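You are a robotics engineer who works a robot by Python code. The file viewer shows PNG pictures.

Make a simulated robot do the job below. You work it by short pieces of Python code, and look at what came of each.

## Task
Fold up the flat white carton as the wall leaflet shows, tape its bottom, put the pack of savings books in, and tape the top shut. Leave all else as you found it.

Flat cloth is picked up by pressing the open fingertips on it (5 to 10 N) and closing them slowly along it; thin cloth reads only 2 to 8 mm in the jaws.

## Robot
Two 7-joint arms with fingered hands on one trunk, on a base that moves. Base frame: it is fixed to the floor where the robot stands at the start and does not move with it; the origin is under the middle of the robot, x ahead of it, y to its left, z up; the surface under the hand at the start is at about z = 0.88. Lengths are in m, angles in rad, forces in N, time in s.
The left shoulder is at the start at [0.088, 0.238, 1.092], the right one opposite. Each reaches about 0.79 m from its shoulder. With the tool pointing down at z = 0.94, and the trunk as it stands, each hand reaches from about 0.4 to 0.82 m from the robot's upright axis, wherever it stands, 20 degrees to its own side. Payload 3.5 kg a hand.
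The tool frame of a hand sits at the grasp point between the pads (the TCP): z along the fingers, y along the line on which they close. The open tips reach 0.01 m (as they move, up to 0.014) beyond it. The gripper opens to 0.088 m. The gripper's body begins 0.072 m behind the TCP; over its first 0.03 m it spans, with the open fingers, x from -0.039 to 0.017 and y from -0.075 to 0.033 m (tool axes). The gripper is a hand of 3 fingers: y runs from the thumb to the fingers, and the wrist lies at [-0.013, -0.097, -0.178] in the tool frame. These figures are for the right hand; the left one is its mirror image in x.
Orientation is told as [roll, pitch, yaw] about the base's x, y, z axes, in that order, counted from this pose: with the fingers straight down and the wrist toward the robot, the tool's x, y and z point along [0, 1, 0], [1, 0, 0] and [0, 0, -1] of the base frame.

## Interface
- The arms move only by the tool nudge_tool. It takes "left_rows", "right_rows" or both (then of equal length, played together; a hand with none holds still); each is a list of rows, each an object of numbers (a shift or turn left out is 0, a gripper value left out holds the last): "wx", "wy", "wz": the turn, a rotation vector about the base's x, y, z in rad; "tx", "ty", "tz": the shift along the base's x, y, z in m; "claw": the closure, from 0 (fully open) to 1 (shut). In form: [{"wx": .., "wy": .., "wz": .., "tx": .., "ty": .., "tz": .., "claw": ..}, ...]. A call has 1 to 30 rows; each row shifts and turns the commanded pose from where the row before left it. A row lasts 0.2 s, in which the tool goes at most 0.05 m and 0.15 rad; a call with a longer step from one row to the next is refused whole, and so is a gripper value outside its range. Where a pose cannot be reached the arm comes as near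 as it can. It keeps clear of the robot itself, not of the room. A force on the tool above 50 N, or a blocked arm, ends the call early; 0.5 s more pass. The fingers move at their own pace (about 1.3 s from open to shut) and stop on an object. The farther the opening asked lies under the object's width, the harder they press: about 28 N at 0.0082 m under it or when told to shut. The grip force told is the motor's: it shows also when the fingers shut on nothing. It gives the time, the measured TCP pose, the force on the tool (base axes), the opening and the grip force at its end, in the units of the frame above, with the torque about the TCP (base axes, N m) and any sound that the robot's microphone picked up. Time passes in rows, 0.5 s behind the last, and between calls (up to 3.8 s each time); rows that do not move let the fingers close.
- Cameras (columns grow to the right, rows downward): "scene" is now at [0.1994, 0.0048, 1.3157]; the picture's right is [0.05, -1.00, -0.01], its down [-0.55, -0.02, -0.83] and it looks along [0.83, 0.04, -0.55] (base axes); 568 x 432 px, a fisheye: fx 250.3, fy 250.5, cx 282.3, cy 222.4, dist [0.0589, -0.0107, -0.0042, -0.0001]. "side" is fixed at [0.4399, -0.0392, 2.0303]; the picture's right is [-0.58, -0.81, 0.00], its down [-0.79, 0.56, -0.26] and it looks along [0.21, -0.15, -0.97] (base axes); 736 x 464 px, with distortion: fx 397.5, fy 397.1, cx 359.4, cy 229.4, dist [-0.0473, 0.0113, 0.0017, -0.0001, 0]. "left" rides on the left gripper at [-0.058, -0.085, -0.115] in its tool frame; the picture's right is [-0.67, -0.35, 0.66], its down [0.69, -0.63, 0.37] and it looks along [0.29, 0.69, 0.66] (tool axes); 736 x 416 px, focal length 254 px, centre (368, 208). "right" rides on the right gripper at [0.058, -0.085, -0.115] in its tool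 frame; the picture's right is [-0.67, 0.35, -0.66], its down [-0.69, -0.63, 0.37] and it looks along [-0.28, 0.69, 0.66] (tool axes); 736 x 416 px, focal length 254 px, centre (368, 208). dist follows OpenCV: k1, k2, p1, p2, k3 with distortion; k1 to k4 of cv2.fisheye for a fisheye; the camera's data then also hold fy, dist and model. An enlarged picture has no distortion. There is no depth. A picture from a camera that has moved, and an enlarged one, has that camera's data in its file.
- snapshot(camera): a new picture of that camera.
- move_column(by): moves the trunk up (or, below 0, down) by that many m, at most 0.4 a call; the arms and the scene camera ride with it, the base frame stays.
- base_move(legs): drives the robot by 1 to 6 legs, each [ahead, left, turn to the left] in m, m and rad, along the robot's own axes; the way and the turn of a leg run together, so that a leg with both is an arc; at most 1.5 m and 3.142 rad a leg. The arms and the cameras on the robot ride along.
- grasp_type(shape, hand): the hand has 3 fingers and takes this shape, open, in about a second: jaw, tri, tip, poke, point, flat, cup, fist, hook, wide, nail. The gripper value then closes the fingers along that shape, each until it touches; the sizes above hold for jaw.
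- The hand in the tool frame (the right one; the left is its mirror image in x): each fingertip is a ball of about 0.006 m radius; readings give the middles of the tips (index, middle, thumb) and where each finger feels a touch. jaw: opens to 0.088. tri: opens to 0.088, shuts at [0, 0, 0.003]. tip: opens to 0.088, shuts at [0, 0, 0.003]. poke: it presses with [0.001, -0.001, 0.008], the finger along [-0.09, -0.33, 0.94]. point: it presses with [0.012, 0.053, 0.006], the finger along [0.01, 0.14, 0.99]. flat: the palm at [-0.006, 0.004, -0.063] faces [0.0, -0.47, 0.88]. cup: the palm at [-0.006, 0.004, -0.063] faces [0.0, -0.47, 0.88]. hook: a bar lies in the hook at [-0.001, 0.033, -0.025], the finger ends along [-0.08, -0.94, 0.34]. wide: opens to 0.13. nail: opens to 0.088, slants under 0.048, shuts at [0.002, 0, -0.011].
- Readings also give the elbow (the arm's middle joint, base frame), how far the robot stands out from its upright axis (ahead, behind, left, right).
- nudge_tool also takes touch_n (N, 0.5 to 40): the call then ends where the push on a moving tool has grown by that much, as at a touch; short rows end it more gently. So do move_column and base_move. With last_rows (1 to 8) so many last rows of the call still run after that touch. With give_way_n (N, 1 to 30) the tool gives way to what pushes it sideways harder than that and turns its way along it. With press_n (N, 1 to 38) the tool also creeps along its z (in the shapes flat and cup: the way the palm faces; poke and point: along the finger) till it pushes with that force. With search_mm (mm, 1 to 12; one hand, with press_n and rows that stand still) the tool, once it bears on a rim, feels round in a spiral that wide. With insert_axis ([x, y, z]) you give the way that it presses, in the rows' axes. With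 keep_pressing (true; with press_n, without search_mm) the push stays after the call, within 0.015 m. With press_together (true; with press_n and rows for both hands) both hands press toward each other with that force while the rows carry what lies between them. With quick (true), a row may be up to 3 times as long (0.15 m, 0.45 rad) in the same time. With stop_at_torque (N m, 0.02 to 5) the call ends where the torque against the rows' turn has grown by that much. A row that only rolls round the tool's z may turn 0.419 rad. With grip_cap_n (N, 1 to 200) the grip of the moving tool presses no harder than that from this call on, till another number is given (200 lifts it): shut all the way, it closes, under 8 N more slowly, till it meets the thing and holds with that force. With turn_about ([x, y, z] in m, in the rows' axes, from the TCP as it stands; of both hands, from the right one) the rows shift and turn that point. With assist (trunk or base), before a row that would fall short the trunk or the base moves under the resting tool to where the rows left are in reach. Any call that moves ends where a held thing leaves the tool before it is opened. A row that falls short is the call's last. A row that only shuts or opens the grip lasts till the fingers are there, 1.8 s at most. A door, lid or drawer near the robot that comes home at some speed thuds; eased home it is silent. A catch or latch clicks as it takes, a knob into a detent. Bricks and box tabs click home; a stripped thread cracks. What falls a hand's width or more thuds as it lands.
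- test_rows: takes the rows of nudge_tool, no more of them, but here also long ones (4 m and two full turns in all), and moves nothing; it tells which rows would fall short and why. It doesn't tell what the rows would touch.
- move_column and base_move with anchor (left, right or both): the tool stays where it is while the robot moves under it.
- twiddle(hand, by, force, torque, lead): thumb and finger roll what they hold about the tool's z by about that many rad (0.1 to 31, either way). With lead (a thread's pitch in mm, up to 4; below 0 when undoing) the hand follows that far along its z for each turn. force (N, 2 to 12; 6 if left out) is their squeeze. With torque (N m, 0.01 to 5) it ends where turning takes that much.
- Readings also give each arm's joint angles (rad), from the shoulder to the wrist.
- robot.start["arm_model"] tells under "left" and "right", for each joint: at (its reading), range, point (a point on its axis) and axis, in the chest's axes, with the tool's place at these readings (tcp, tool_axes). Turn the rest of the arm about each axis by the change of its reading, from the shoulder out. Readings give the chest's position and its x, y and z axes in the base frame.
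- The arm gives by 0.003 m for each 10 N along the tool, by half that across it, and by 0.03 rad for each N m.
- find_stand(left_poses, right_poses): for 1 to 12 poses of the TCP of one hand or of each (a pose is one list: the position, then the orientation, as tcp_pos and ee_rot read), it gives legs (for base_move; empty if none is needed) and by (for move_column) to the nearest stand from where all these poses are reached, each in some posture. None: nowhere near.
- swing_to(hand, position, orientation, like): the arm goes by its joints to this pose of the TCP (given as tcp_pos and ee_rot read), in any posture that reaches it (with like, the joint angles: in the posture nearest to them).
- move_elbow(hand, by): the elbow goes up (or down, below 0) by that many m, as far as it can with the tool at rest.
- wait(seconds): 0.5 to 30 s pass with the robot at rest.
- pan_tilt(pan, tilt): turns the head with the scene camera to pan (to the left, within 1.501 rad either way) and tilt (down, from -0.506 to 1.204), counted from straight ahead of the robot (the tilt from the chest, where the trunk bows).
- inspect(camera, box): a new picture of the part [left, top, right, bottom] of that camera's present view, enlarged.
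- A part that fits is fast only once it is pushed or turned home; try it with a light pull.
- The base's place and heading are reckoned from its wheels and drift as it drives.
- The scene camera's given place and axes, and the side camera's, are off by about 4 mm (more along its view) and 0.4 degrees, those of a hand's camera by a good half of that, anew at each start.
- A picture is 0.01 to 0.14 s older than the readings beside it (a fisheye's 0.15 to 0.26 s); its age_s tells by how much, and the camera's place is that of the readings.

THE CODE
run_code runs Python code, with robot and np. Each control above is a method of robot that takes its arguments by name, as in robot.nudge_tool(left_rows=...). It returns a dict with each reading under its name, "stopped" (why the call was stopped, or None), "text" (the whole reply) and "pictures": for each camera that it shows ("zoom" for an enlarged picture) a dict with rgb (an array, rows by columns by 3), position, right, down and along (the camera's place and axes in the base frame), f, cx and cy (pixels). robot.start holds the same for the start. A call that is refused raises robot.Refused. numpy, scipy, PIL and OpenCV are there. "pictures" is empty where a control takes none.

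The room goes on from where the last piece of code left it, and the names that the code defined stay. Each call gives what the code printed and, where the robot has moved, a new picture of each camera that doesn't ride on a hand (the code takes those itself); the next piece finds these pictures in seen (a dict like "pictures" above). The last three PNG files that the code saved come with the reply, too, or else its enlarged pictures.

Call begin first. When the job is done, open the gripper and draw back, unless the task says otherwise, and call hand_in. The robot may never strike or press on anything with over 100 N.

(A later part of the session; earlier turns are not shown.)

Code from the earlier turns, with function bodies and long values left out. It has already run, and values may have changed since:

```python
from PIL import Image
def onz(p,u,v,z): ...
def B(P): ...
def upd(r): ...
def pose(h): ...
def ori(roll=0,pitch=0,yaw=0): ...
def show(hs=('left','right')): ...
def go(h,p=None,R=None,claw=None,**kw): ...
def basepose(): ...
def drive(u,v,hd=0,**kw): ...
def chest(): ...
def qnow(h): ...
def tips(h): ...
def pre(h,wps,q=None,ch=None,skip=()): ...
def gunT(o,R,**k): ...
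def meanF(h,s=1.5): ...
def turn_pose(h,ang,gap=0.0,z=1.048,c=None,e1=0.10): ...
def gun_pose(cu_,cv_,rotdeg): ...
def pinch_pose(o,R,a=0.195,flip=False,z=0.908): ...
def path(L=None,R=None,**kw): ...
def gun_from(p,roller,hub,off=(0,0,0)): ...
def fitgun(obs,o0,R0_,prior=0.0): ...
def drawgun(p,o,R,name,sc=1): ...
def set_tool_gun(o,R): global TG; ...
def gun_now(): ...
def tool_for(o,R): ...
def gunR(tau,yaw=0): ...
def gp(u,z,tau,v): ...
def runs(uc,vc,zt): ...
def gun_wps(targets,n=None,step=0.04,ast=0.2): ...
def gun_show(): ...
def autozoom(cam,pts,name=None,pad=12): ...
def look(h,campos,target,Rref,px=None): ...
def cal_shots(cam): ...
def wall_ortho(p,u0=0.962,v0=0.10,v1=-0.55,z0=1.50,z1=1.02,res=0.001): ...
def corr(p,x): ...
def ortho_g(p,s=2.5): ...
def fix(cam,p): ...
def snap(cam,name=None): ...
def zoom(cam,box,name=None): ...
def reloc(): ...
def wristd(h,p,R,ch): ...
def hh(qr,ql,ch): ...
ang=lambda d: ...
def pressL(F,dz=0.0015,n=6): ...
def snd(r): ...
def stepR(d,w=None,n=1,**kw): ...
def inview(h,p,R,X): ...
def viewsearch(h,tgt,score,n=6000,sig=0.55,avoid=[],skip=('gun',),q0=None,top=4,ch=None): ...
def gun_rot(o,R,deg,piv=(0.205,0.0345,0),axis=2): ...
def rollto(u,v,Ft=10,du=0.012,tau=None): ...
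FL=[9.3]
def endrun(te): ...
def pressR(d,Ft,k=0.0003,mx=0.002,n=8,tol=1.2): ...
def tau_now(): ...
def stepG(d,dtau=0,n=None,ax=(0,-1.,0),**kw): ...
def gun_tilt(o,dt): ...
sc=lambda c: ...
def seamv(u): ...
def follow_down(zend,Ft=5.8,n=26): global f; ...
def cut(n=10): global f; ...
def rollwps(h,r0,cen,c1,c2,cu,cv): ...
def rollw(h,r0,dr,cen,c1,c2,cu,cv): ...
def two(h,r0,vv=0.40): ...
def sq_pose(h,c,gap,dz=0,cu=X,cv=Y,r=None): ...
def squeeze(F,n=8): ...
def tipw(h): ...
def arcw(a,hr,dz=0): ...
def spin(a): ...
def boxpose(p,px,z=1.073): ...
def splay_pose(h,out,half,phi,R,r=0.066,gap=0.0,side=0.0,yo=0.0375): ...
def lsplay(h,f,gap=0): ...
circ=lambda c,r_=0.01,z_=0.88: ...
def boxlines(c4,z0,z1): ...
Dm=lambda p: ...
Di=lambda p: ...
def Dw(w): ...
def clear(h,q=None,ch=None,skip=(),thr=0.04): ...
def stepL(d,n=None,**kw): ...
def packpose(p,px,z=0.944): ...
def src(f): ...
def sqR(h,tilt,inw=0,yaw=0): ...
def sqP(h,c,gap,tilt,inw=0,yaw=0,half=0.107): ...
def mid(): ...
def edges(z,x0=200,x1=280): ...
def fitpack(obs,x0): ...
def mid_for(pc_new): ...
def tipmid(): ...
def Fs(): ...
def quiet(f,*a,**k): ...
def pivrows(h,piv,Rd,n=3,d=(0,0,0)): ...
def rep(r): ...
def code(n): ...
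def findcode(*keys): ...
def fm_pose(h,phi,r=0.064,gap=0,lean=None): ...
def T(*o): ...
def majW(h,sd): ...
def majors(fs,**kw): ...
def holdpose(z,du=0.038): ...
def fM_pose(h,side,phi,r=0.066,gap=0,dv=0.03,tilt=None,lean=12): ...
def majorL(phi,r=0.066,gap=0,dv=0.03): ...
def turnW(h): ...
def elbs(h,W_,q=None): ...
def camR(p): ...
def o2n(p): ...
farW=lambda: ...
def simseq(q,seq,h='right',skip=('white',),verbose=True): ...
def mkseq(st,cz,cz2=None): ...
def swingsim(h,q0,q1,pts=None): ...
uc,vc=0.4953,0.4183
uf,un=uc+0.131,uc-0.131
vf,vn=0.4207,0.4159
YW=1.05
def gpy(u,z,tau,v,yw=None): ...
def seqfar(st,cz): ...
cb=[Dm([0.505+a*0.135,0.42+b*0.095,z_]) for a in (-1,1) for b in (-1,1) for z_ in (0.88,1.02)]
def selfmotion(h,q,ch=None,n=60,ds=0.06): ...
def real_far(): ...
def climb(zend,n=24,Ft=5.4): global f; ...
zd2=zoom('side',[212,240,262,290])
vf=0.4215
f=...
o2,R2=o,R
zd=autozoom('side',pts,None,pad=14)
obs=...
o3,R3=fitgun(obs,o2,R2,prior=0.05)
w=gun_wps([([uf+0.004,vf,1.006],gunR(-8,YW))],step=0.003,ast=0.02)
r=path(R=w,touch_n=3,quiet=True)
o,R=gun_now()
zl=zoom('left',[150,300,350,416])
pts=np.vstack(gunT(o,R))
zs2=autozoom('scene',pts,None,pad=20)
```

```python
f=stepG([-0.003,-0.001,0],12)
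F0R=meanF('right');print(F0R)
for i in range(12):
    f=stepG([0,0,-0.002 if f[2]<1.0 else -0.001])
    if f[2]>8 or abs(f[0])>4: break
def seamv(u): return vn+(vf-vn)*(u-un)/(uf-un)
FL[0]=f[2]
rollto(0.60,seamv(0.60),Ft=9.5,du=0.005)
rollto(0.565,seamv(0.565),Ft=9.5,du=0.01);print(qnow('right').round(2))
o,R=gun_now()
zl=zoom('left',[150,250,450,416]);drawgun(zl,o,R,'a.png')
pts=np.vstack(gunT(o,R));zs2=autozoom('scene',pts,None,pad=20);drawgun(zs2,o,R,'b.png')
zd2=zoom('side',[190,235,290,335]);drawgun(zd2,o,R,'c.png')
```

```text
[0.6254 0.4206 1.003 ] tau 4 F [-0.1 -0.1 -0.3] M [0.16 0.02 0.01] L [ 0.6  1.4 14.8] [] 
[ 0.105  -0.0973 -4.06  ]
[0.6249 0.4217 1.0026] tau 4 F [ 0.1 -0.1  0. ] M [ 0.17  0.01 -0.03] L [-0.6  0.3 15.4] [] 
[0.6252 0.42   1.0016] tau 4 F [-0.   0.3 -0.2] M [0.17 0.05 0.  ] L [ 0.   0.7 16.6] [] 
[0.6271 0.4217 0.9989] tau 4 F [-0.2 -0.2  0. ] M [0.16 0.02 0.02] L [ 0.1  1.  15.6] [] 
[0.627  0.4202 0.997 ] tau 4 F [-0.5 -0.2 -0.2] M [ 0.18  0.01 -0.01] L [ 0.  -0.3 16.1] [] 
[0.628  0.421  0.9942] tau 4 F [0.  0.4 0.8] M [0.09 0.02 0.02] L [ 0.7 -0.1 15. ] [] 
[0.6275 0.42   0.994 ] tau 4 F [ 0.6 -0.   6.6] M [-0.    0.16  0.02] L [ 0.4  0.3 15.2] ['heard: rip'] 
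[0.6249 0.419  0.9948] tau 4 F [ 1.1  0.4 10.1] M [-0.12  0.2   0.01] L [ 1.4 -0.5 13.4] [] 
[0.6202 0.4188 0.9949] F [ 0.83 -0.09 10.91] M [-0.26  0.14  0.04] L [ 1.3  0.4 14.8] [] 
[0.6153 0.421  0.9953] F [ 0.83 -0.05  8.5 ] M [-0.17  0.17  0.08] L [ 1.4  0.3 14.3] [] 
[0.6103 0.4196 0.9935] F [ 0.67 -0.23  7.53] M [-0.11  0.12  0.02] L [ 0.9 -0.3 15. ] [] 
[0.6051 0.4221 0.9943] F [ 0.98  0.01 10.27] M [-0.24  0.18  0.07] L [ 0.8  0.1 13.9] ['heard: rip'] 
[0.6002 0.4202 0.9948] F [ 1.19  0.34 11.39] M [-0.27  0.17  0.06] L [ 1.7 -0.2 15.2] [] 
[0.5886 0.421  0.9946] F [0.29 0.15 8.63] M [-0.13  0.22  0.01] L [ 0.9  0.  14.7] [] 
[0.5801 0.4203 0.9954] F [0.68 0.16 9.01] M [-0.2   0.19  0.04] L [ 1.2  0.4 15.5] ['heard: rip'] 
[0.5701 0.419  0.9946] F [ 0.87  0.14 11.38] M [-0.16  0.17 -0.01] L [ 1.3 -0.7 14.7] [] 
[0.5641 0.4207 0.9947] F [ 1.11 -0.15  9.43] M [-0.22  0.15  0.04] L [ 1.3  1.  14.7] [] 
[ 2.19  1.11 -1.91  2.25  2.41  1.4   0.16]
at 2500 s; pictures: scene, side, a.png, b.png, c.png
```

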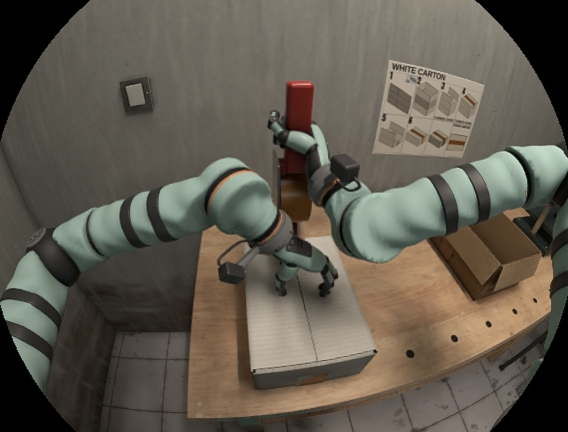

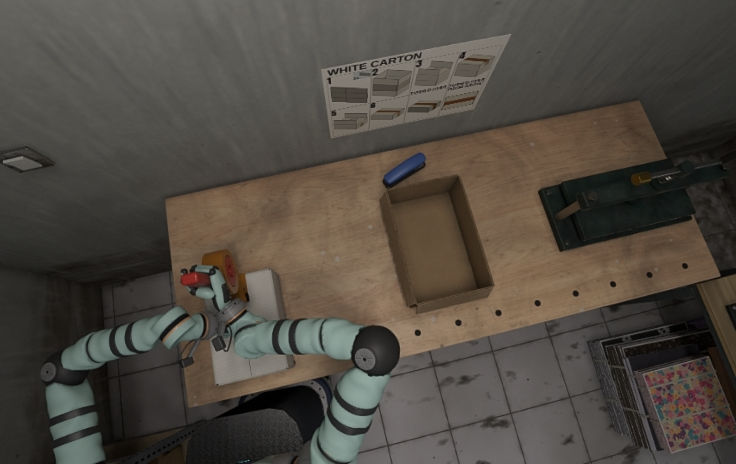

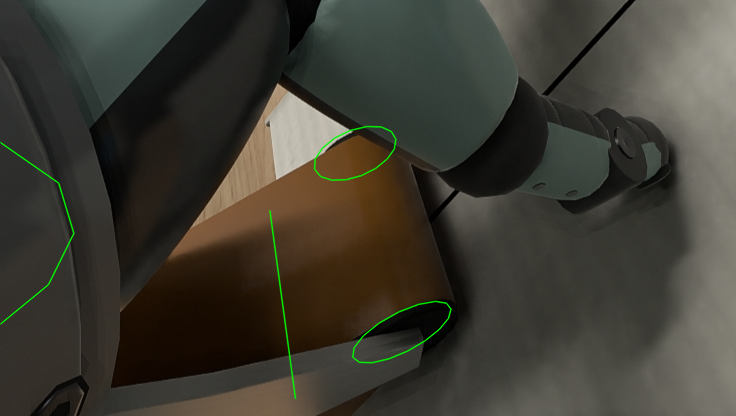

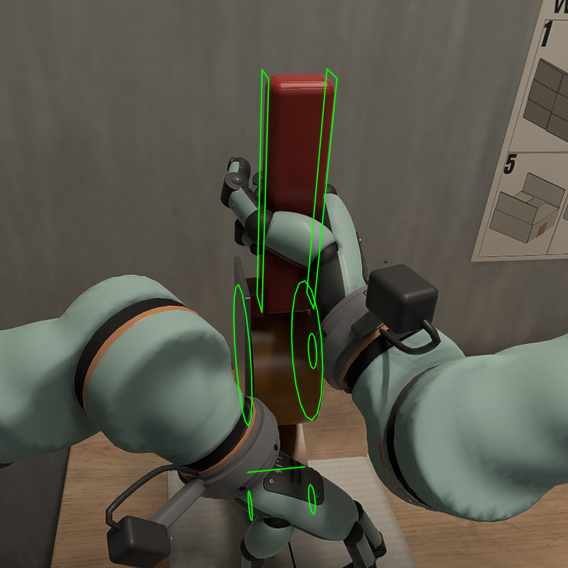

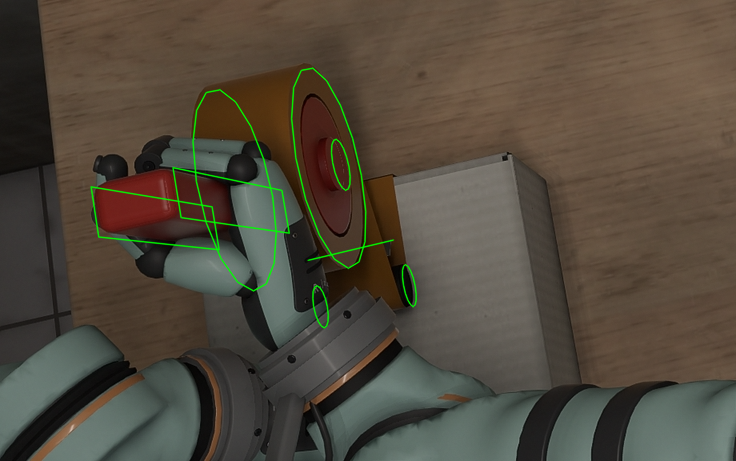

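```python
p=pose('left')[0]
r=path(L=[(p+[0,0.002,0.012],None)],step=0.003,quiet=True)
r=path(L=[(p+[-0.01,0.03,0.04],None)],step=0.008,quiet=True)
r=path(L=[(p+[-0.01,0.03,0.04],None),(p+[0.0,0.13,0.07],None),(np.array([0.56,0.60,1.10]),ori(0,0,-70))],step=0.015)
f=stepG([0,0,0]);gun_show()
zc=autozoom('scene',cb,'a.png',pad=15)
r=drive(-0.02,0.47,basepose()[2],anchor='right');print(snd(r));show();gun_show();print(qnow('right').round(2),clear('left',thr=0.08))
f=stepG([0,0,0])
```

```text
left p [0.5629 0.6002 1.0974] rpy [ -0.2  -0.1 -70.1] F [-0.3  0.4 -0.3] M [-0.06 -0.02  0.02] w 0.0534 g 0.0 elb [0.4  0.93 1.16]
  >> right_touch: [[0.0036, -0.0119, -0.0402], [-0.0077, -0.0118, -0.0402], [0.0107, -0.0175, -0.0423]] | left joints allow a turn about the tool's z of: [5.76, -0.349] | stops so far: 4, the hardest at 53 N
[0.5657 0.4203 0.9955] tau 4 F [ 0.8 -0.1  9.9] M [-0.25  0.24  0.06] L [-0.3 -0.2 -0.1] [] 
gun roller [0.5657 0.4203 0.9955] tau 4.0 c [-0.025  1.    -0.018]
base [-0.0187  0.4664 -0.016 ] None
['heard: rip']
left p [0.462  0.5668 1.0965] rpy [ -0.2  -0.1 -70. ] F [-0.5  0.1  0.4] M [-0.02  0.01  0.  ] w 0.0534 g 0.1 elb [0.31 0.89 1.17]
right p [0.6087 0.4751 1.2227] rpy [ 99.1 -17.7 -28.4] F [ 0.9 -0.4  4.9] M [-0.15  0.33  0.02] w 0.0003 g 0.0 elb [0.32 0.12 1.26]
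  >> right_touch: [[0.0041, -0.012, -0.0402], [-0.0079, -0.0121, -0.0399], [0.0102, -0.0167, -0.042]] | heard: rip | stops so far: 4, the hardest at 53 N
gun roller [0.567  0.4231 0.9942] tau 3.9 c [-0.027  1.    -0.014]
[ 2.16  0.92 -1.86  1.82  2.49  1.13  0.33] {'shelf': (0.051, 15)}
[0.5651 0.4209 0.9947] tau 3 F [0.  0.3 3.4] M [0.09 0.06 0.  ] L [-0.5 -0.4 -0.2] []
at 2513 s; pictures: scene, side, a.png
```

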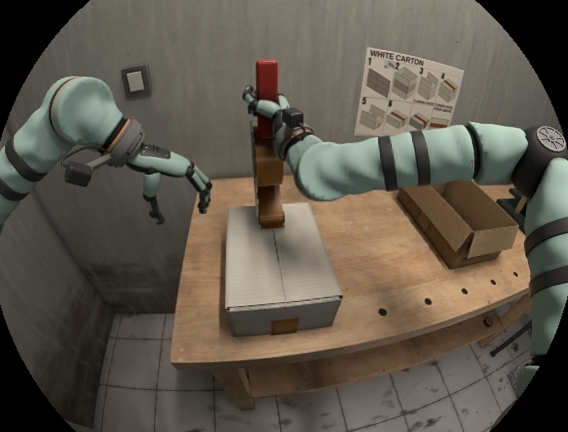

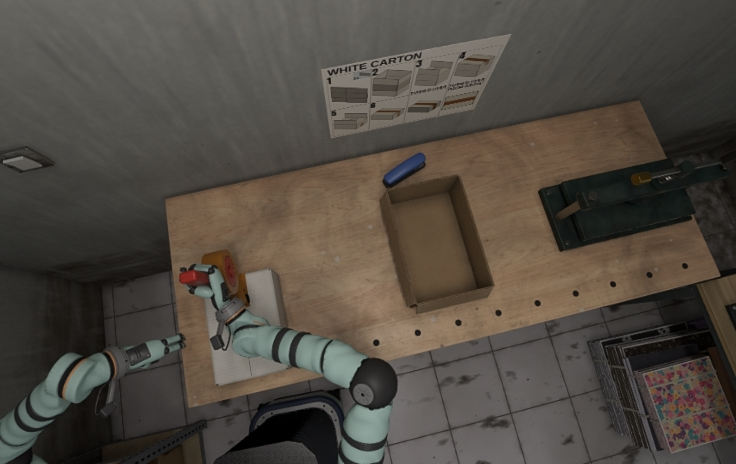

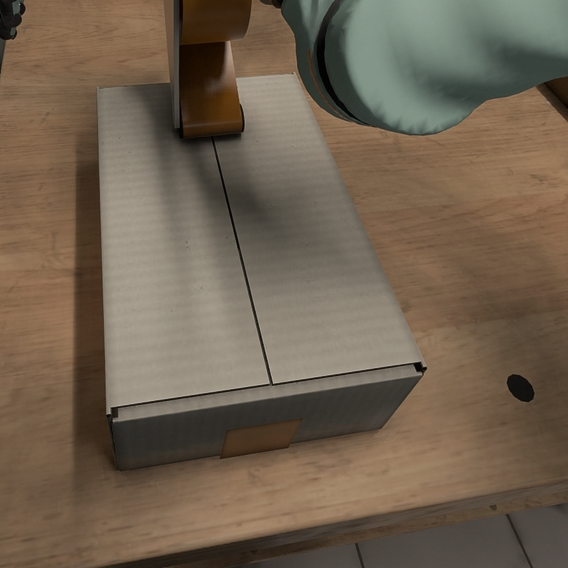

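```python
f=pressR([0,0,-1],9.5);FL[0]=f[2]
rollto(0.50,seamv(0.50),Ft=9.5);print(qnow('right').round(2))
r=upd(robot.move_elbow(hand='left',by=-0.08));print(B(r['left_elbow']),qnow('left').round(2))
r=drive(-0.04,0.41,basepose()[2],anchor='right');print(snd(r))
r=drive(-0.15,0.41,basepose()[2],anchor='right');print(snd(r));show();gun_show();print(qnow('right').round(2),clear('left',thr=0.08))
r=upd(robot.pan_tilt(pan=0,tilt=0.35));reloc()
cb=[Dm([0.505+a*0.135,0.42+b*0.095,z_]) for a in (-1,1) for b in (-1,1) for z_ in (0.88,1.02)]
zc=autozoom('scene',cb,'a.png',pad=10)
```

```text
[0.5658 0.4212 0.9945] F [-0.4   0.06  1.59] M [ 0.14  0.11 -0.01] L [ 0.2 -1.1 -0.9] [] 
[0.5662 0.4215 0.9946] F [0.2  0.16 5.68] M [-0.04  0.17  0.01] L [ 0.1 -0.6  0.6] [] 
[0.566  0.4213 0.9943] F [0.4  0.   9.15] M [-0.11  0.28 -0.02] L [ 0.4 -0.2  0.4] [] 
[0.5537 0.4205 0.9948] F [0.93 0.06 8.96] M [-0.16  0.28  0.03] L [-0.2  0.7  0.6] [] 
[0.5401 0.4192 0.9942] F [0.75 0.2  9.53] M [-0.18  0.24  0.05] L [ 0.7 -0.3 -0.5] ['heard: rip'] 
[0.5288 0.4187 0.9945] F [ 0.18  0.22 10.35] M [-0.26  0.3   0.  ] L [-0.1 -0.3 -1. ] [] 
[0.5158 0.4179 0.9936] F [ 0.67 -0.33  9.41] M [-0.25  0.26  0.05] L [-0.8  0.2  0.8] ['heard: rip'] 
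[0.5054 0.4194 0.9942] F [ 0.81 -0.05 10.27] M [-0.24  0.29  0.03] L [ 1.2 -0.1  0.8] [] 
[0.4995 0.4197 0.9929] F [ 0.68  0.18 10.5 ] M [-0.3   0.2   0.01] L [ 0.3 -0.1 -0.3] [] 
[ 2.21  0.99 -1.86  2.09  2.5   1.32  0.17]
[0.3369 0.8512 1.0852] [ 1.38  0.88 -0.38  1.85 -2.2   2.03  2.46]
base [-0.039   0.4114 -0.018 ] None
[]
base [-0.1509  0.4109 -0.018 ] None
['heard: rip']
left p [0.332  0.5105 1.0962] rpy [ -0.2   0.  -69.9] F [ 1.  -0.9  0.1] M [-0.02 -0.05  0.02] w 0.0534 g 0.1 elb [0.21 0.79 1.08]
right p [0.5457 0.4764 1.221 ] rpy [ 98.  -17.6 -27.8] F [ 0.2  0.9 -0.8] M [ 0.1   0.19 -0.01] w 0.0003 g 0.2 elb [0.21 0.14 1.23]
  >> right_touch: [[0.0041, -0.0127, -0.0399], [-0.0077, -0.0121, -0.0404], [0.0107, -0.0169, -0.0413]] | heard: rip | stops so far: 4, the hardest at 53 N
gun roller [0.5019 0.4208 0.9938] tau 3.3 c [-0.03   0.999 -0.029]
[ 2.12  0.67 -1.8   1.4   2.58  0.91  0.41] {}
reloc [1, 2, 3, 4] shift at work place [-0.0092 -0.0012] deg 0.15 max res 0.5 mm
at 2530 s; pictures: scene, side, a.png
```

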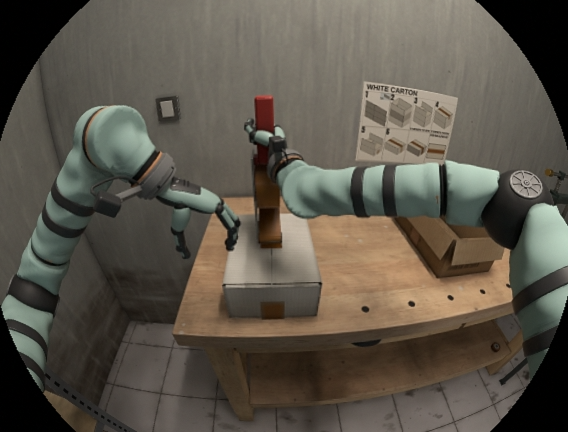

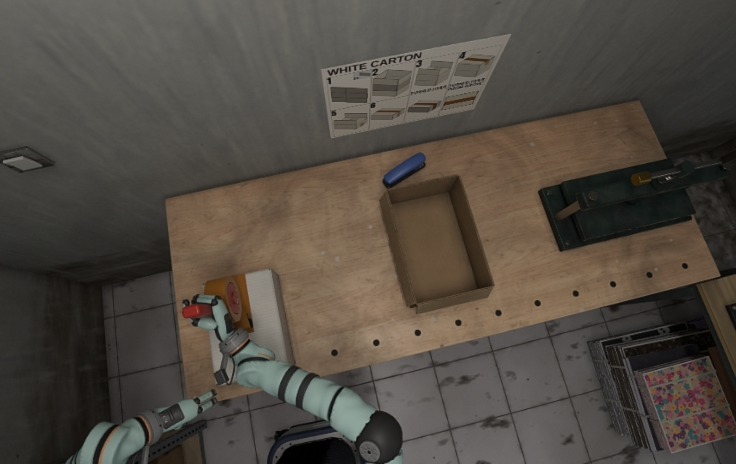

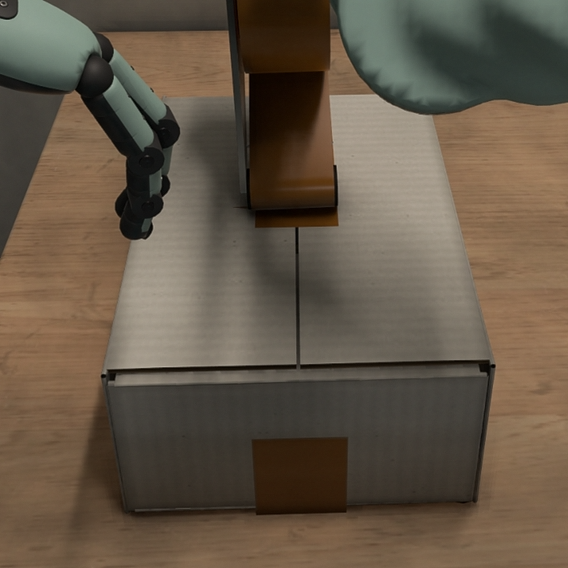

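```python
wl=[(np.array([0.47,0.58,1.08]),ori(0,0,-50))];pre('left',wl);r=path(L=wl,step=0.02);print(clear('left',thr=0.08))
print('seam near',B(onz(zc,298,367,0.986)),'rim',B(onz(zc,298,382,0.982)),'foot',B(onz(zc,300,508,0.881)))
f=pressR([0,0,-1],9.5);FL[0]=f[2]
rollto(0.42,seamv(0.42)-0.002,Ft=9.5);rollto(0.385,seamv(0.385)-0.002,Ft=9.5,du=0.008);print(qnow('right').round(2))
o,R=gun_now()
zc=autozoom('scene',cb,None,pad=10);drawgun(zc,o,R,'a.png')
pl=snap('left');drawgun(pl,o,R,'b.png')
zd2=zoom('side',[160,270,300,410]);drawgun(zd2,o,R,'c.png')
```

```text
left err 0.000 margin 0.55 q [ 1.49  0.92 -0.55  1.36 -2.25  1.84  2.4 ] {}
left p [0.4695 0.5785 1.0795] rpy [  0.    0.1 -50.4] F [-0.5 -0.1 -1.1] M [-0.02  0.01  0.01] w 0.0534 g 0.1 elb [0.21 0.79 1.1 ]
  >> right_touch: [[0.0046, -0.0123, -0.0394], [-0.0076, -0.0123, -0.0402], [0.0113, -0.0169, -0.0419]] | left joints allow a turn about the tool's z of: [0.873, -0.524] | heard: rip | stops so far: 4, the hardest at 53 N
{}
seam near [0.3645 0.4157 0.986 ] rim [0.3589 0.4156 0.982 ] foot [0.3646 0.4161 0.881 ]
[0.5001 0.4191 0.9958] F [-0.16  0.14  0.06] M [0.19 0.02 0.  ] L [-0.2  0.1  0.2] [] 
[0.5001 0.4196 0.9942] F [-0.14 -0.08  2.66] M [0.07 0.06 0.03] L [-0.   0.1  0.3] [] 
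[0.4985 0.4164 0.995 ] F [0.8  0.49 8.62] M [-0.05  0.27 -0.01] L [-0.7 -0.3 -1.1] ['heard: rip'] 
[0.4857 0.4154 0.9938] F [ 0.52 -0.19  8.41] M [-0.18  0.26  0.02] L [ 0.2 -0.3  0.3] [] 
[0.4753 0.4166 0.9939] F [ 0.68 -0.    8.8 ] M [-0.12  0.3   0.03] L [-0.4  1.1  0.3] ['heard: rip'] 
[0.4615 0.4155 0.9944] F [0.63 0.03 8.83] M [-0.18  0.24  0.05] L [0.3 0.5 0. ] [] 
[0.4499 0.4157 0.9941] F [0.3  0.22 9.83] M [-0.23  0.34  0.03] L [ 0.9 -0.1 -0.3] ['heard: rip'] 
[0.4383 0.4137 0.9932] F [ 0.79 -0.21 10.7 ] M [-0.23  0.3   0.07] L [ 1.1  0.  -0.3] [] 
[0.4271 0.4164 0.9948] F [ 0.93 -0.04  9.92] M [-0.32  0.27  0.06] L [-0.  -0.4 -0.3] ['heard: rip'] 
[0.4192 0.4148 0.994 ] F [0.69 0.19 9.04] M [-0.21  0.27  0.05] L [ 0.7 -0.  -0.6] [] 
[0.4108 0.4148 0.9946] F [1.12 0.11 9.8 ] M [-0.24  0.28  0.03] L [0.9 0.2 0.3] ['heard: rip'] 
[0.4043 0.4141 0.9939] F [0.99 0.05 9.36] M [-0.22  0.28  0.05] L [ 0.1 -0.2  0.2] [] 
[0.3956 0.414  0.9934] F [ 1.01 -0.3  12.38] M [-0.35  0.31  0.08] L [ 0.5 -0.7  0.1] [] 
[0.3884 0.414  0.9945] F [ 0.9  -0.47 10.38] M [-0.29  0.2   0.06] L [-0.8  1.2 -0.6] ['heard: rip'] 
[0.3851 0.4137 0.9937] F [1.17 0.09 9.62] M [-0.3   0.21  0.05] L [0.4 0.5 0.4] [] 
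[ 2.25  0.82 -1.83  1.93  2.6   1.31  0.15]
at 2553 s; pictures: scene, side, a.png, b.png, c.png
```

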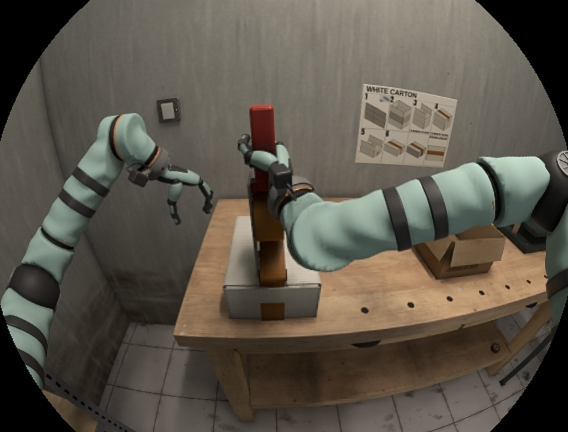

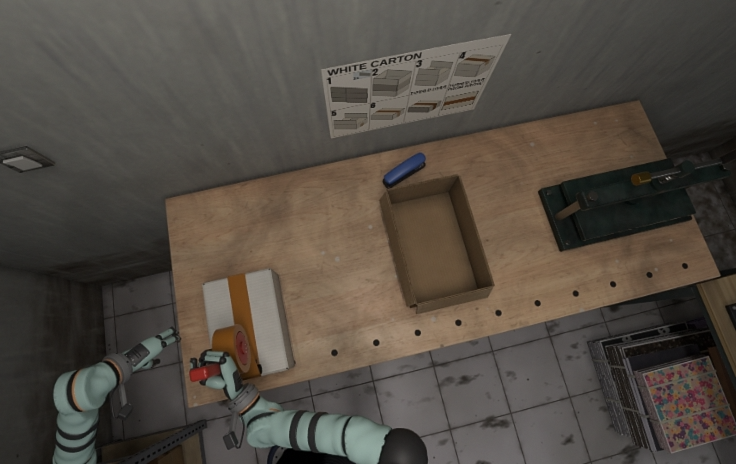

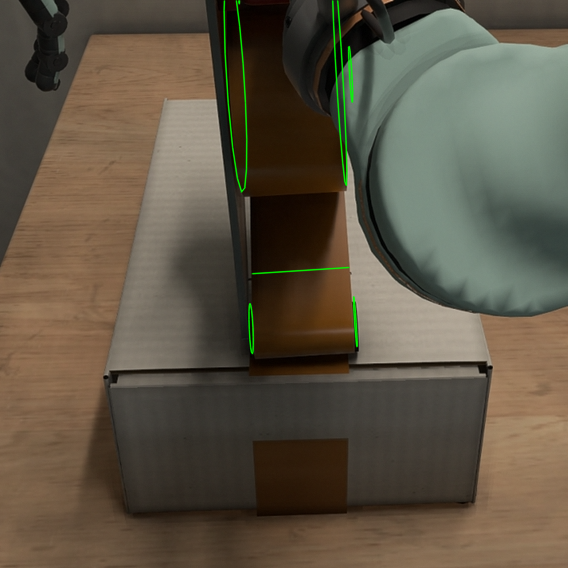

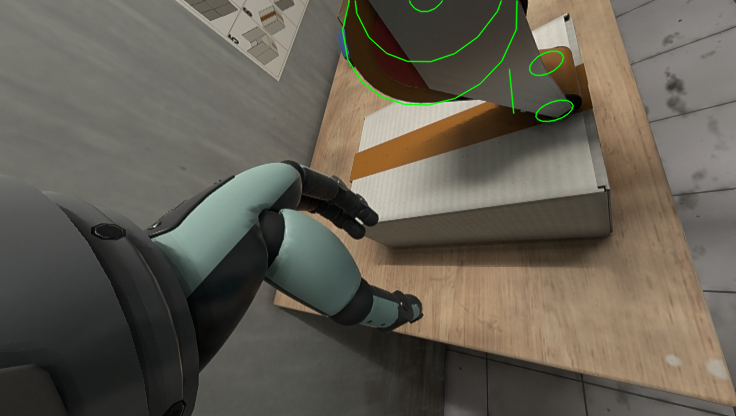

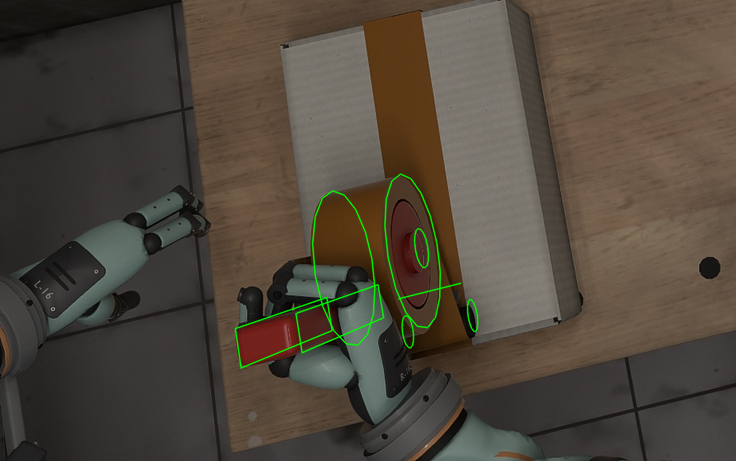

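```python
o2,R2=gun_rot(o,R,2.0);o2[2]=o[2];print(o2);set_tool_gun(o2,R2)
rollto(0.369,0.4145,Ft=9.5,du=0.005)
for i in range(5):
    f=stepG([0,0,0.002])
    if f[2]<0.7: break
f=stepG([0,0,0.002])
vn=0.4158;un=0.3635
w=gun_wps([([un-0.002,vn,1.003],gunR(35,YW)),([un-0.014,vn,0.998],gunR(55,YW)),([un-0.018,vn,0.98],gunR(72,YW)),([un-0.012,vn,0.925],gunR(72,YW)),([un-0.014,vn,0.925],gunR(36,YW))],step=0.04,ast=0.15)
print(len(w));pre('right',w,skip=('white',));r=path(R=w,test=True,step=0.1,ast=0.3)
print([ (x[0]).round(2) for x in w[::3]],chest()[0])
Rh=ori(0,0,-55);ph=np.array([0.51,vc+0.02,1.03])
pre('left',[(ph+[0,0.05,0.01],Rh),(ph,Rh),(ph-[0,0,0.035],Rh)],skip=('white',));
```

```text
[0.3779 0.4135 0.9937]
gun in tool [-0.1985 -0.0869 -0.1019] 
 [[ 0.951 -0.309 -0.001]
 [ 0.271  0.835 -0.479]
 [ 0.149  0.455  0.878]]
[0.3725 0.416  0.995 ] F [ 0.77 -0.17  7.22] M [-0.15  0.21  0.05] L [ 0.4 -0.1  0.5] [] 
[0.3679 0.4146 0.9946] F [ 0.68  0.56 10.05] M [-0.17  0.29  0.03] L [ 0.8 -0.3 -0.5] [] 
[0.3694 0.4153 0.9945] tau 1 F [ 0.3 -0.2  4.5] M [0.02 0.09 0.01] L [ 0.7 -0.3 -0.6] [] 
[0.3698 0.4164 0.9972] tau 1 F [-0.1 -0.1 -0.1] M [ 0.19  0.04 -0.01] L [-0.   0.1  0.6] [] 
[0.3712 0.4169 0.9969] tau 1 F [-0.3  0.1  0.3] M [ 0.2  -0.01 -0.01] L [-0.3 -0.1  0.3] [] 
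16
right err 0.000 margin 0.23 q [ 1.57  0.71 -1.6   2.22  1.38  1.83 -0.63] {}
every row is in reach
right fingertips at the last pose, as now bent (base frame): [[0.388, 0.308, 1.122], [0.396, 0.306, 1.115], [0.399, 0.314, 1.158]]
[array([0.39, 0.47, 1.23]), array([0.28, 0.46, 1.22]), array([0.2 , 0.46, 1.18]), array([0.15, 0.46, 1.08]), array([0.19, 0.46, 1.1 ]), array([0.26, 0.46, 1.14])] [-0.1153  0.411   1.1025]
left err 0.000 margin 0.53 q [ 1.55  0.55 -0.73  1.07 -2.27  1.55  2.47] {}
at 2558 s; pictures: scene, side
```

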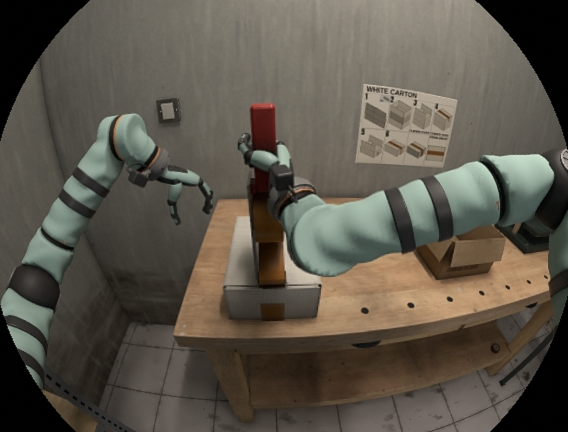

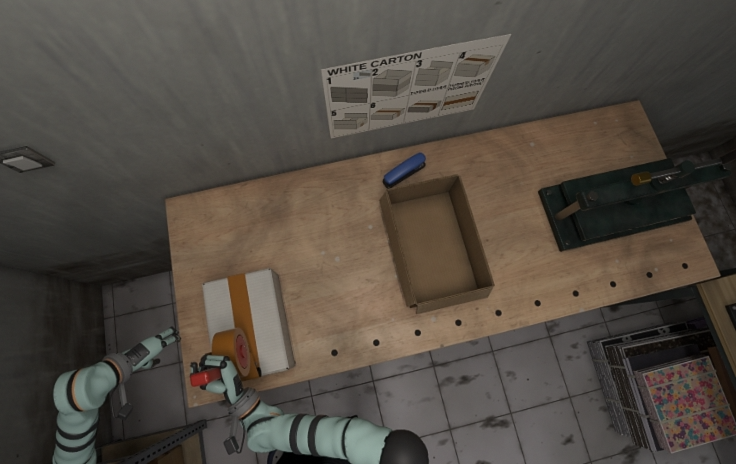

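```python
f=stepG([0,0,0.004])
r=upd(robot.move_column(by=0.05,anchor='both'));print(r['stopped'],chest()[0],snd(r))
r=drive(-0.172,0.41,basepose()[2],anchor='both');print(snd(r));gun_show();print(clear('left',thr=0.08))
for i in range(4):
    f=stepG([-0.002,0.3*(vn-gun_now()[0][1]),0],10)
    if np.linalg.norm(f)>3: f=stepG([0,0,0.002])
print(qnow('right').round(2))
r=path(L=[(ph+[0,0.06,0.02],Rh),(ph,Rh)],quiet=True)
r=go('left',ph-[0,0,0.04],step=0.004,touch_n=6,quiet=True)
pressL(17,n=8);print(np.array(tipw('left')).round(3))
o,R=gun_now();pts=np.vstack(gunT(o,R))
zc=autozoom('scene',cb,None,pad=10);drawgun(zc,o,R,'a.png')
pl=snap('left');drawgun(pl,o,R,'b.png')
zd2=zoom('side',[160,320,300,460]);drawgun(zd2,o,R,'c.png')
```

```text
[0.3703 0.4187 1.0018] tau 1 F [0.  0.1 0.3] M [ 0.17 -0.01 -0.01] L [-0.4  0.3  0.2] [] 
None [-0.1339  0.4104  1.1531] []
base [-0.1721  0.4113 -0.02  ] None
[]
gun roller [0.3691 0.4172 1.0013] tau 1.5 c [-0.03   0.999 -0.03 ]
{}
[0.3686 0.4168 1.0013] tau 11 F [-0.2  0.3 -0.3] M [ 0.2   0.09 -0.02] L [-0.5 -0.1  0.7] [] 
[0.3649 0.4162 1.0017] tau 21 F [-0.3  0.1  0. ] M [ 0.18  0.15 -0.01] L [-0.1  0.5  0.1] [] 
[0.3645 0.4161 1.0019] tau 31 F [-0.3  0.2  0.1] M [ 0.22  0.23 -0.01] L [-0.2  0.6 -0.4] [] 
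[0.3625 0.4171 1.0018] tau 41 F [ 0.1 -0.1 -0.3] M [ 0.18  0.27 -0.04] L [-0.4 -0.5  0. ] [] 
[ 1.85  0.65 -1.88  2.08  1.36  2.1  -0.58]
STOPPED stopped in row 11 (left hand): the force on the tool changed by as much as was asked; the commanded pose now lies on the row's line, as far along as the tool got
left F [ 0.2  1.1 16.5] [0.5085 0.4386 0.9936]
[[0.523 0.41  0.991]
 [0.535 0.417 0.991]
 [0.489 0.467 0.99 ]]
at 2584 s; pictures: scene, side, a.png, b.png, c.png
```

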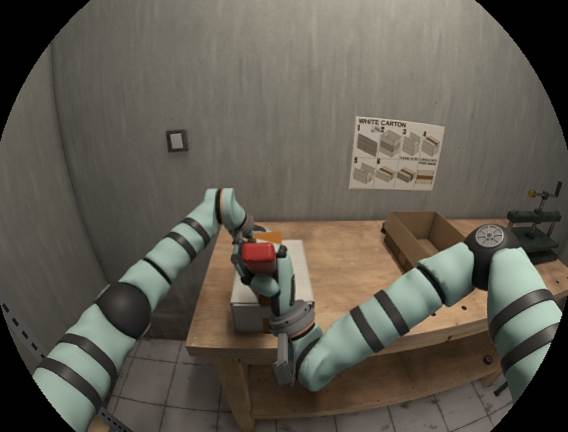

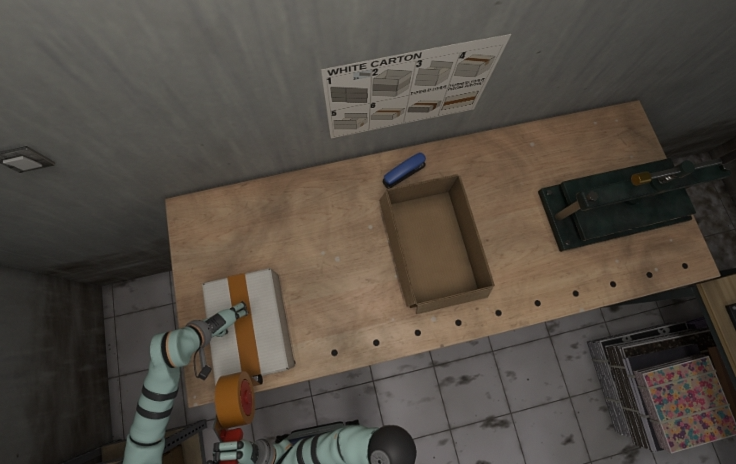

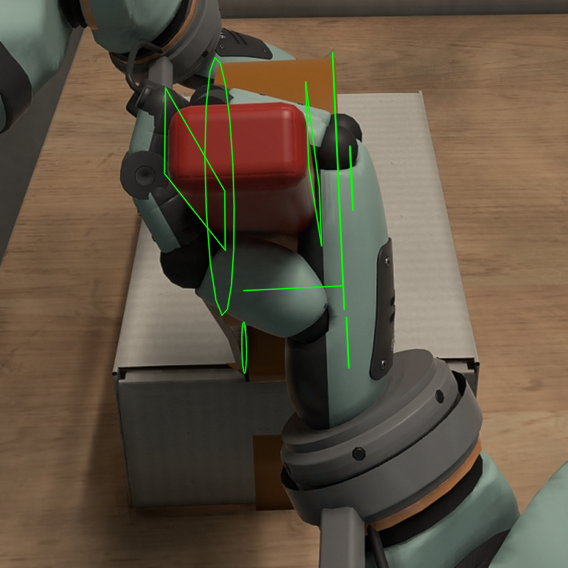

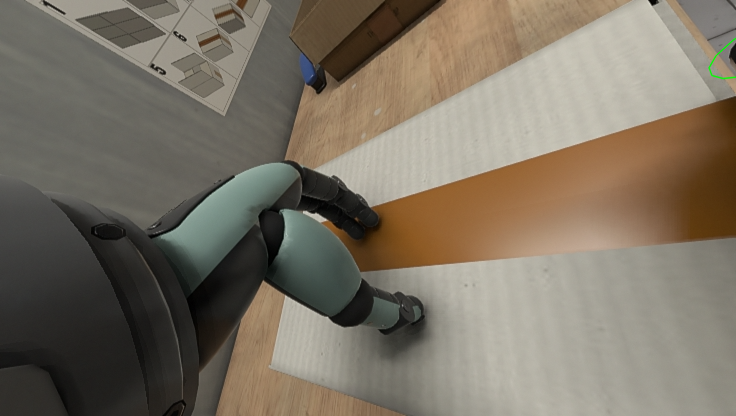

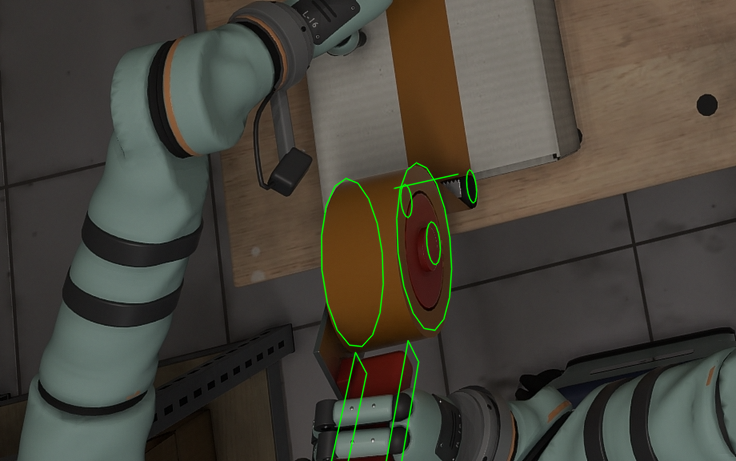

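```python
f=stepG([-0.008,0,0],10)
f=stepG([-0.008,0,-0.004],10)
f=stepG([-0.002,0.3*(vn-gun_now()[0][1]),-0.012],9)
print(qnow('right').round(2),clear('right',skip=('white',),thr=0.08))
F0R=meanF('right');print(F0R)
for i in range(14):
    if -f[0]>4.5: break
    f=stepG([0.002 if -f[0]<1.5 else 0.001,0,0])
follow_down(0.945)
o,R=gun_now()
zc=autozoom('scene',cb,None,pad=10);drawgun(zc,o,R,'a.png')
zd2=zoom('side',[160,320,300,460]);drawgun(zd2,o,R,'c.png')
```

```text
[0.3551 0.4167 1.003 ] tau 51 F [ 0.   0.1 -0. ] M [0.2  0.38 0.  ] L [-0.1  1.5 15.8] [] 
[0.3475 0.418  0.9968] tau 61 F [-0.3  0.2 -0.3] M [ 0.18  0.37 -0.01] L [-0.2  1.5 16.3] [] 
[0.3443 0.417  0.9856] tau 70 F [-0.1  0.4 -0.3] M [0.19 0.37 0.01] L [ 0.7  1.  16.5] [] 
[ 1.47  0.54 -1.86  1.93  0.62  2.02 -0.88] {}
[-0.1925 -0.0577 -3.96  ]
[0.347  0.4161 0.9853] tau 70 F [ 0.   0.2 -0.3] M [0.19 0.39 0.  ] L [ 1.6  1.1 16.2] [] 
[0.3485 0.4156 0.9854] tau 70 F [ 0.4 -0.  -0. ] M [0.17 0.44 0.01] L [ 0.6  0.5 15.2] [] 
[0.3511 0.4159 0.9842] tau 70 F [ 0.1  0.2 -0.2] M [0.21 0.41 0.03] L [ 0.5  0.8 16.4] [] 
[0.3529 0.4146 0.9854] tau 70 F [ 0.3 -0.1 -0.6] M [ 0.2   0.41 -0.04] L [ 1.2  1.1 15.9] [] 
[0.3553 0.4161 0.9856] tau 70 F [ 0.1  0.3 -0.2] M [0.23 0.42 0.04] L [-0.5  1.1 16.1] [] 
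[0.3565 0.4157 0.9853] tau 70 F [-0.8  0.  -0.3] M [ 0.21  0.52 -0.05] L [ 1.  -0.3 15.7] [] 
[0.3578 0.4141 0.9834] tau 70 F [-1.8  0.1 -0.1] M [ 0.2   0.64 -0.03] L [ 1.5  0.8 14.5] [] 
[0.359  0.4169 0.9841] tau 70 F [-2.8  0.6  0.1] M [ 0.21  0.72 -0.11] L [ 0.2  1.5 15.3] [] 
[0.3588 0.4158 0.9828] tau 70 F [-2.5 -0.1 -0. ] M [ 0.19  0.85 -0.16] L [ 3.7  0.  16.2] [] 
[0.3593 0.4144 0.9825] tau 70 F [-3.   0.1  0.7] M [ 0.19  0.87 -0.14] L [ 2.8  0.1 15.1] [] 
[0.3602 0.4133 0.9816] tau 69 F [-3.7  0.1  0.3] M [ 0.19  0.91 -0.2 ] L [ 1.9 -1.  14.9] ['heard: rip'] 
[0.3622 0.415  0.9818] tau 69 F [-4.8  0.2  0.2] M [ 0.24  0.99 -0.19] L [ 2.6 -0.3 15.6] [] 
[0.3604 0.414  0.9766] tau 69 F [-4.5 -0.1  0.4] M [ 0.18  0.95 -0.25] L [ 1.4 -1.1 14.5] [] 
[0.3616 0.4138 0.9727] tau 69 F [-4.6 -0.2 -0.3] M [ 0.2   1.03 -0.23] L [ 1.7  0.1 16.2] ['heard: rip'] 
[0.3628 0.4134 0.9651] tau 69 F [-5.2  0.2  0.1] M [ 0.21  1.07 -0.25] L [ 2.3 -1.2 14.9] [] 
[0.3632 0.4132 0.9616] tau 69 F [-5.1  0.2  0.5] M [ 0.18  1.06 -0.24] L [ 2.6 -1.2 15.1] [] 
[0.3629 0.4128 0.9571] tau 69 F [-4.9  0.1  0.3] M [ 0.16  1.08 -0.27] L [ 2.4 -0.1 15.8] ['heard: rip'] 
[0.3628 0.4133 0.9503] tau 69 F [-5.6  0.1  0.4] M [ 0.15  1.12 -0.25] L [ 2.1 -0.9 14.5] [] 
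[0.3643 0.4141 0.9452] tau 69 F [-5.3  0.   0.4] M [ 0.15  1.12 -0.29] L [ 2.2 -1.4 16.9] ['heard: snap, rip'] 
[0.3634 0.4135 0.9408] tau 69 F [-5.2 -0.1  0.6] M [ 0.17  1.1  -0.26] L [ 1.5  0.3 14.5] []
at 2616 s; pictures: scene, side, a.png, c.png
```

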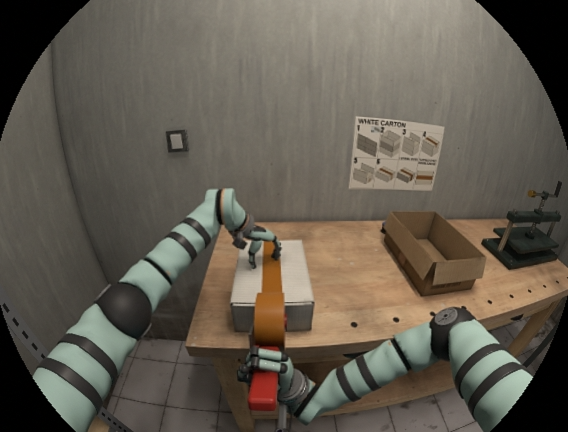

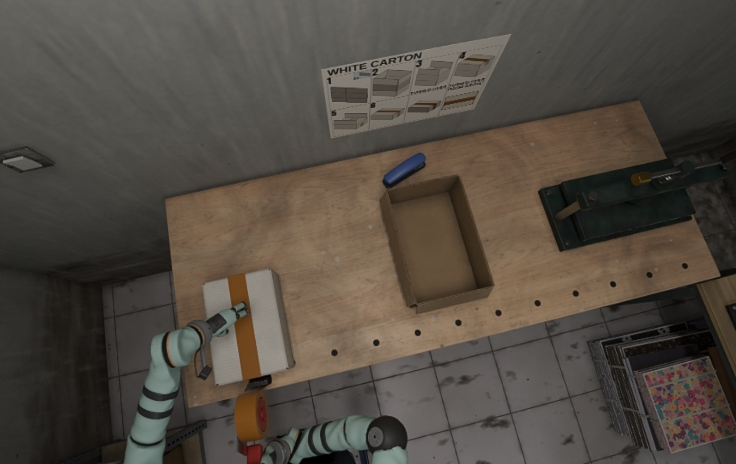

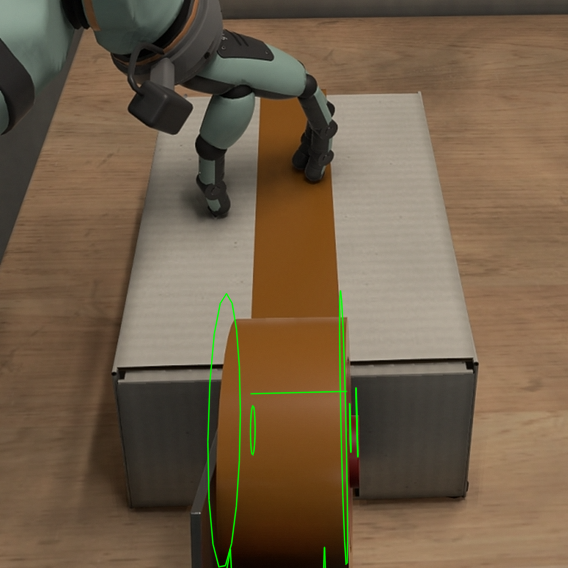

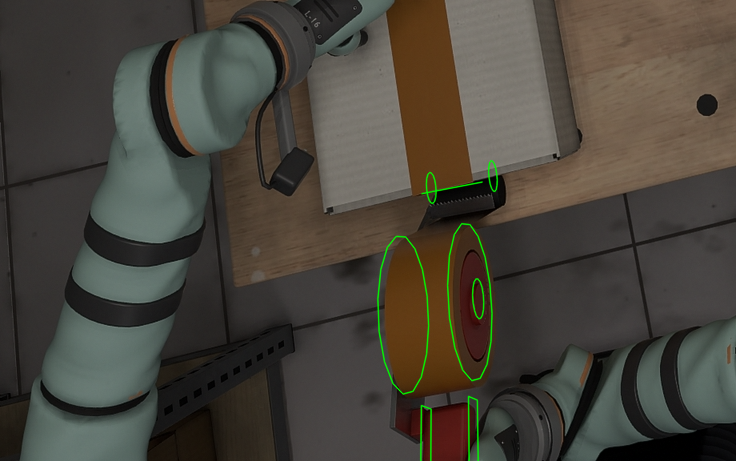

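```python
f=stepG([0,0,-0.003])
print(cut(12))
o,R=gun_now()
zd2=zoom('side',[160,320,300,460]);drawgun(zd2,o,R,'c.png')
```

```text
[0.3634 0.4137 0.9386] tau 69 F [-5.  -0.1  0.3] M [ 0.16  1.06 -0.28] L [ 1.5 -0.5 15.9] [] 
[0.3618 0.4133 0.94  ] tau 69 F [-3.2  0.1 -0.5] M [ 0.19  0.91 -0.17] L [-1.3  0.  15.4] [] 
[0.3626 0.4152 0.9402] tau 65 F [-1.5  0.5 -0.4] M [ 0.24  0.68 -0.11] L [-2.2 -0.2 14.9] [] 
[0.3645 0.4157 0.9415] tau 60 F [-1.5 -0.1  0. ] M [ 0.18  0.67 -0.11] L [-1.1  2.1 15.5] [] 
[0.3656 0.4152 0.9414] tau 55 F [-1.6  0.1 -0.2] M [ 0.2   0.64 -0.06] L [ 0.4  0.5 17.1] [] 
[0.3641 0.414  0.9415] tau 51 F [-1.1  0.4  0.1] M [ 0.2   0.6  -0.07] L [ 1.  -0.5 16.4] [] 
[0.3667 0.4152 0.9413] tau 45 F [-1.5 -0.1 -0.4] M [ 0.25  0.63 -0.02] L [ 1.  -0.1 15.3] ['heard: snap'] 
cut
True
at 2626 s; pictures: scene, side, c.png
```

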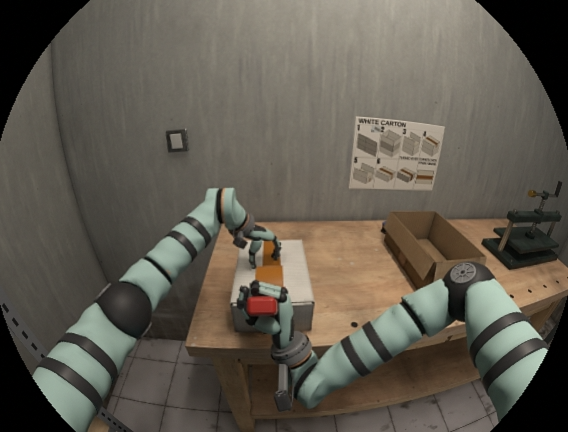

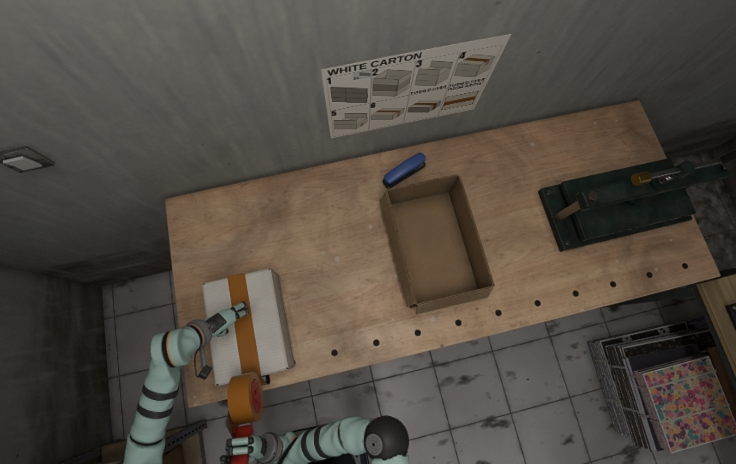

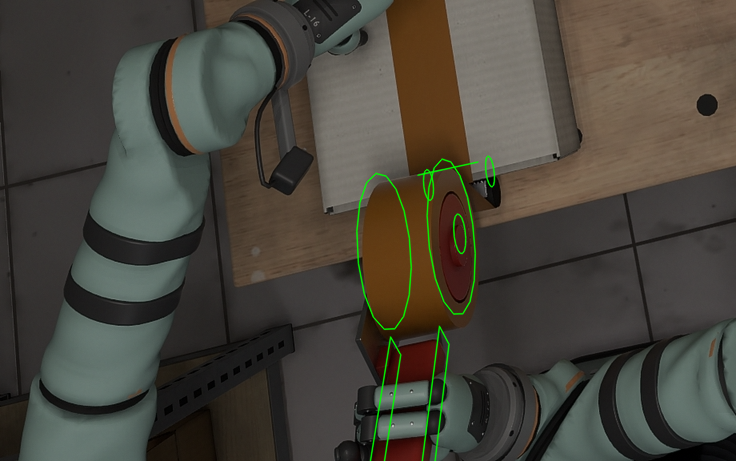

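```python
f=stepG([-0.012,0,0],2)
f=stepG([-0.016,0,0.012],-4)
p=pose('left')[0]
r=path(L=[(p+[0,0,0.012],None)],step=0.003,quiet=True);r=path(L=[(p+[0,0.02,0.05],None),(p+[0,0.12,0.09],None)],step=0.012,quiet=True)
w=gun_wps([([0.33,0.32,1.0],gunR(25)),([0.42,0.20,1.04],gunR(8))])
pre('right',w);r=path(R=w,step=0.02);print(snd(r),qnow('right').round(2))
reloc()
zc=autozoom('scene',cb,'a.png',pad=8)
zd2=zoom('side',[170,250,330,400],'c.png')
```

```text
[0.3546 0.4152 0.942 ] tau 47 F [ 0.  -0.1  0.1] M [0.23 0.29 0.05] L [-0.8  0.  16.5] [] 
[0.3381 0.4157 0.9526] tau 43 F [ 0.  -0.1 -0. ] M [0.18 0.26 0.  ] L [-0.9  0.2 15.7] [] 
right err 0.000 margin 0.21 q [ 1.95  1.29 -1.88  1.84  2.04  0.96  0.7 ] {}
right p [0.4467 0.2483 1.274 ] rpy [103.4 -22.9 -31.9] F [ 0.2  0.8 -3.6] M [ 0.24  0.   -0.01] w 0.0003 g 0.0 elb [ 0.08 -0.02  1.31]
  >> right_touch: [[0.0038, -0.0118, -0.0396], [-0.0082, -0.0119, -0.0397], [0.0115, -0.0173, -0.0425]] | right joints allow a turn about the tool's z of: [2.269, -6.283] | stops so far: 4, the hardest at 53 N
[] [ 2.13  1.25 -2.12  1.85  2.02  1.08  0.74]
reloc [1, 3, 4] shift at work place [-0.0095 -0.0017] deg 0.20 max res 0.7 mm
at 2639 s; pictures: scene, side, a.png, c.png
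```

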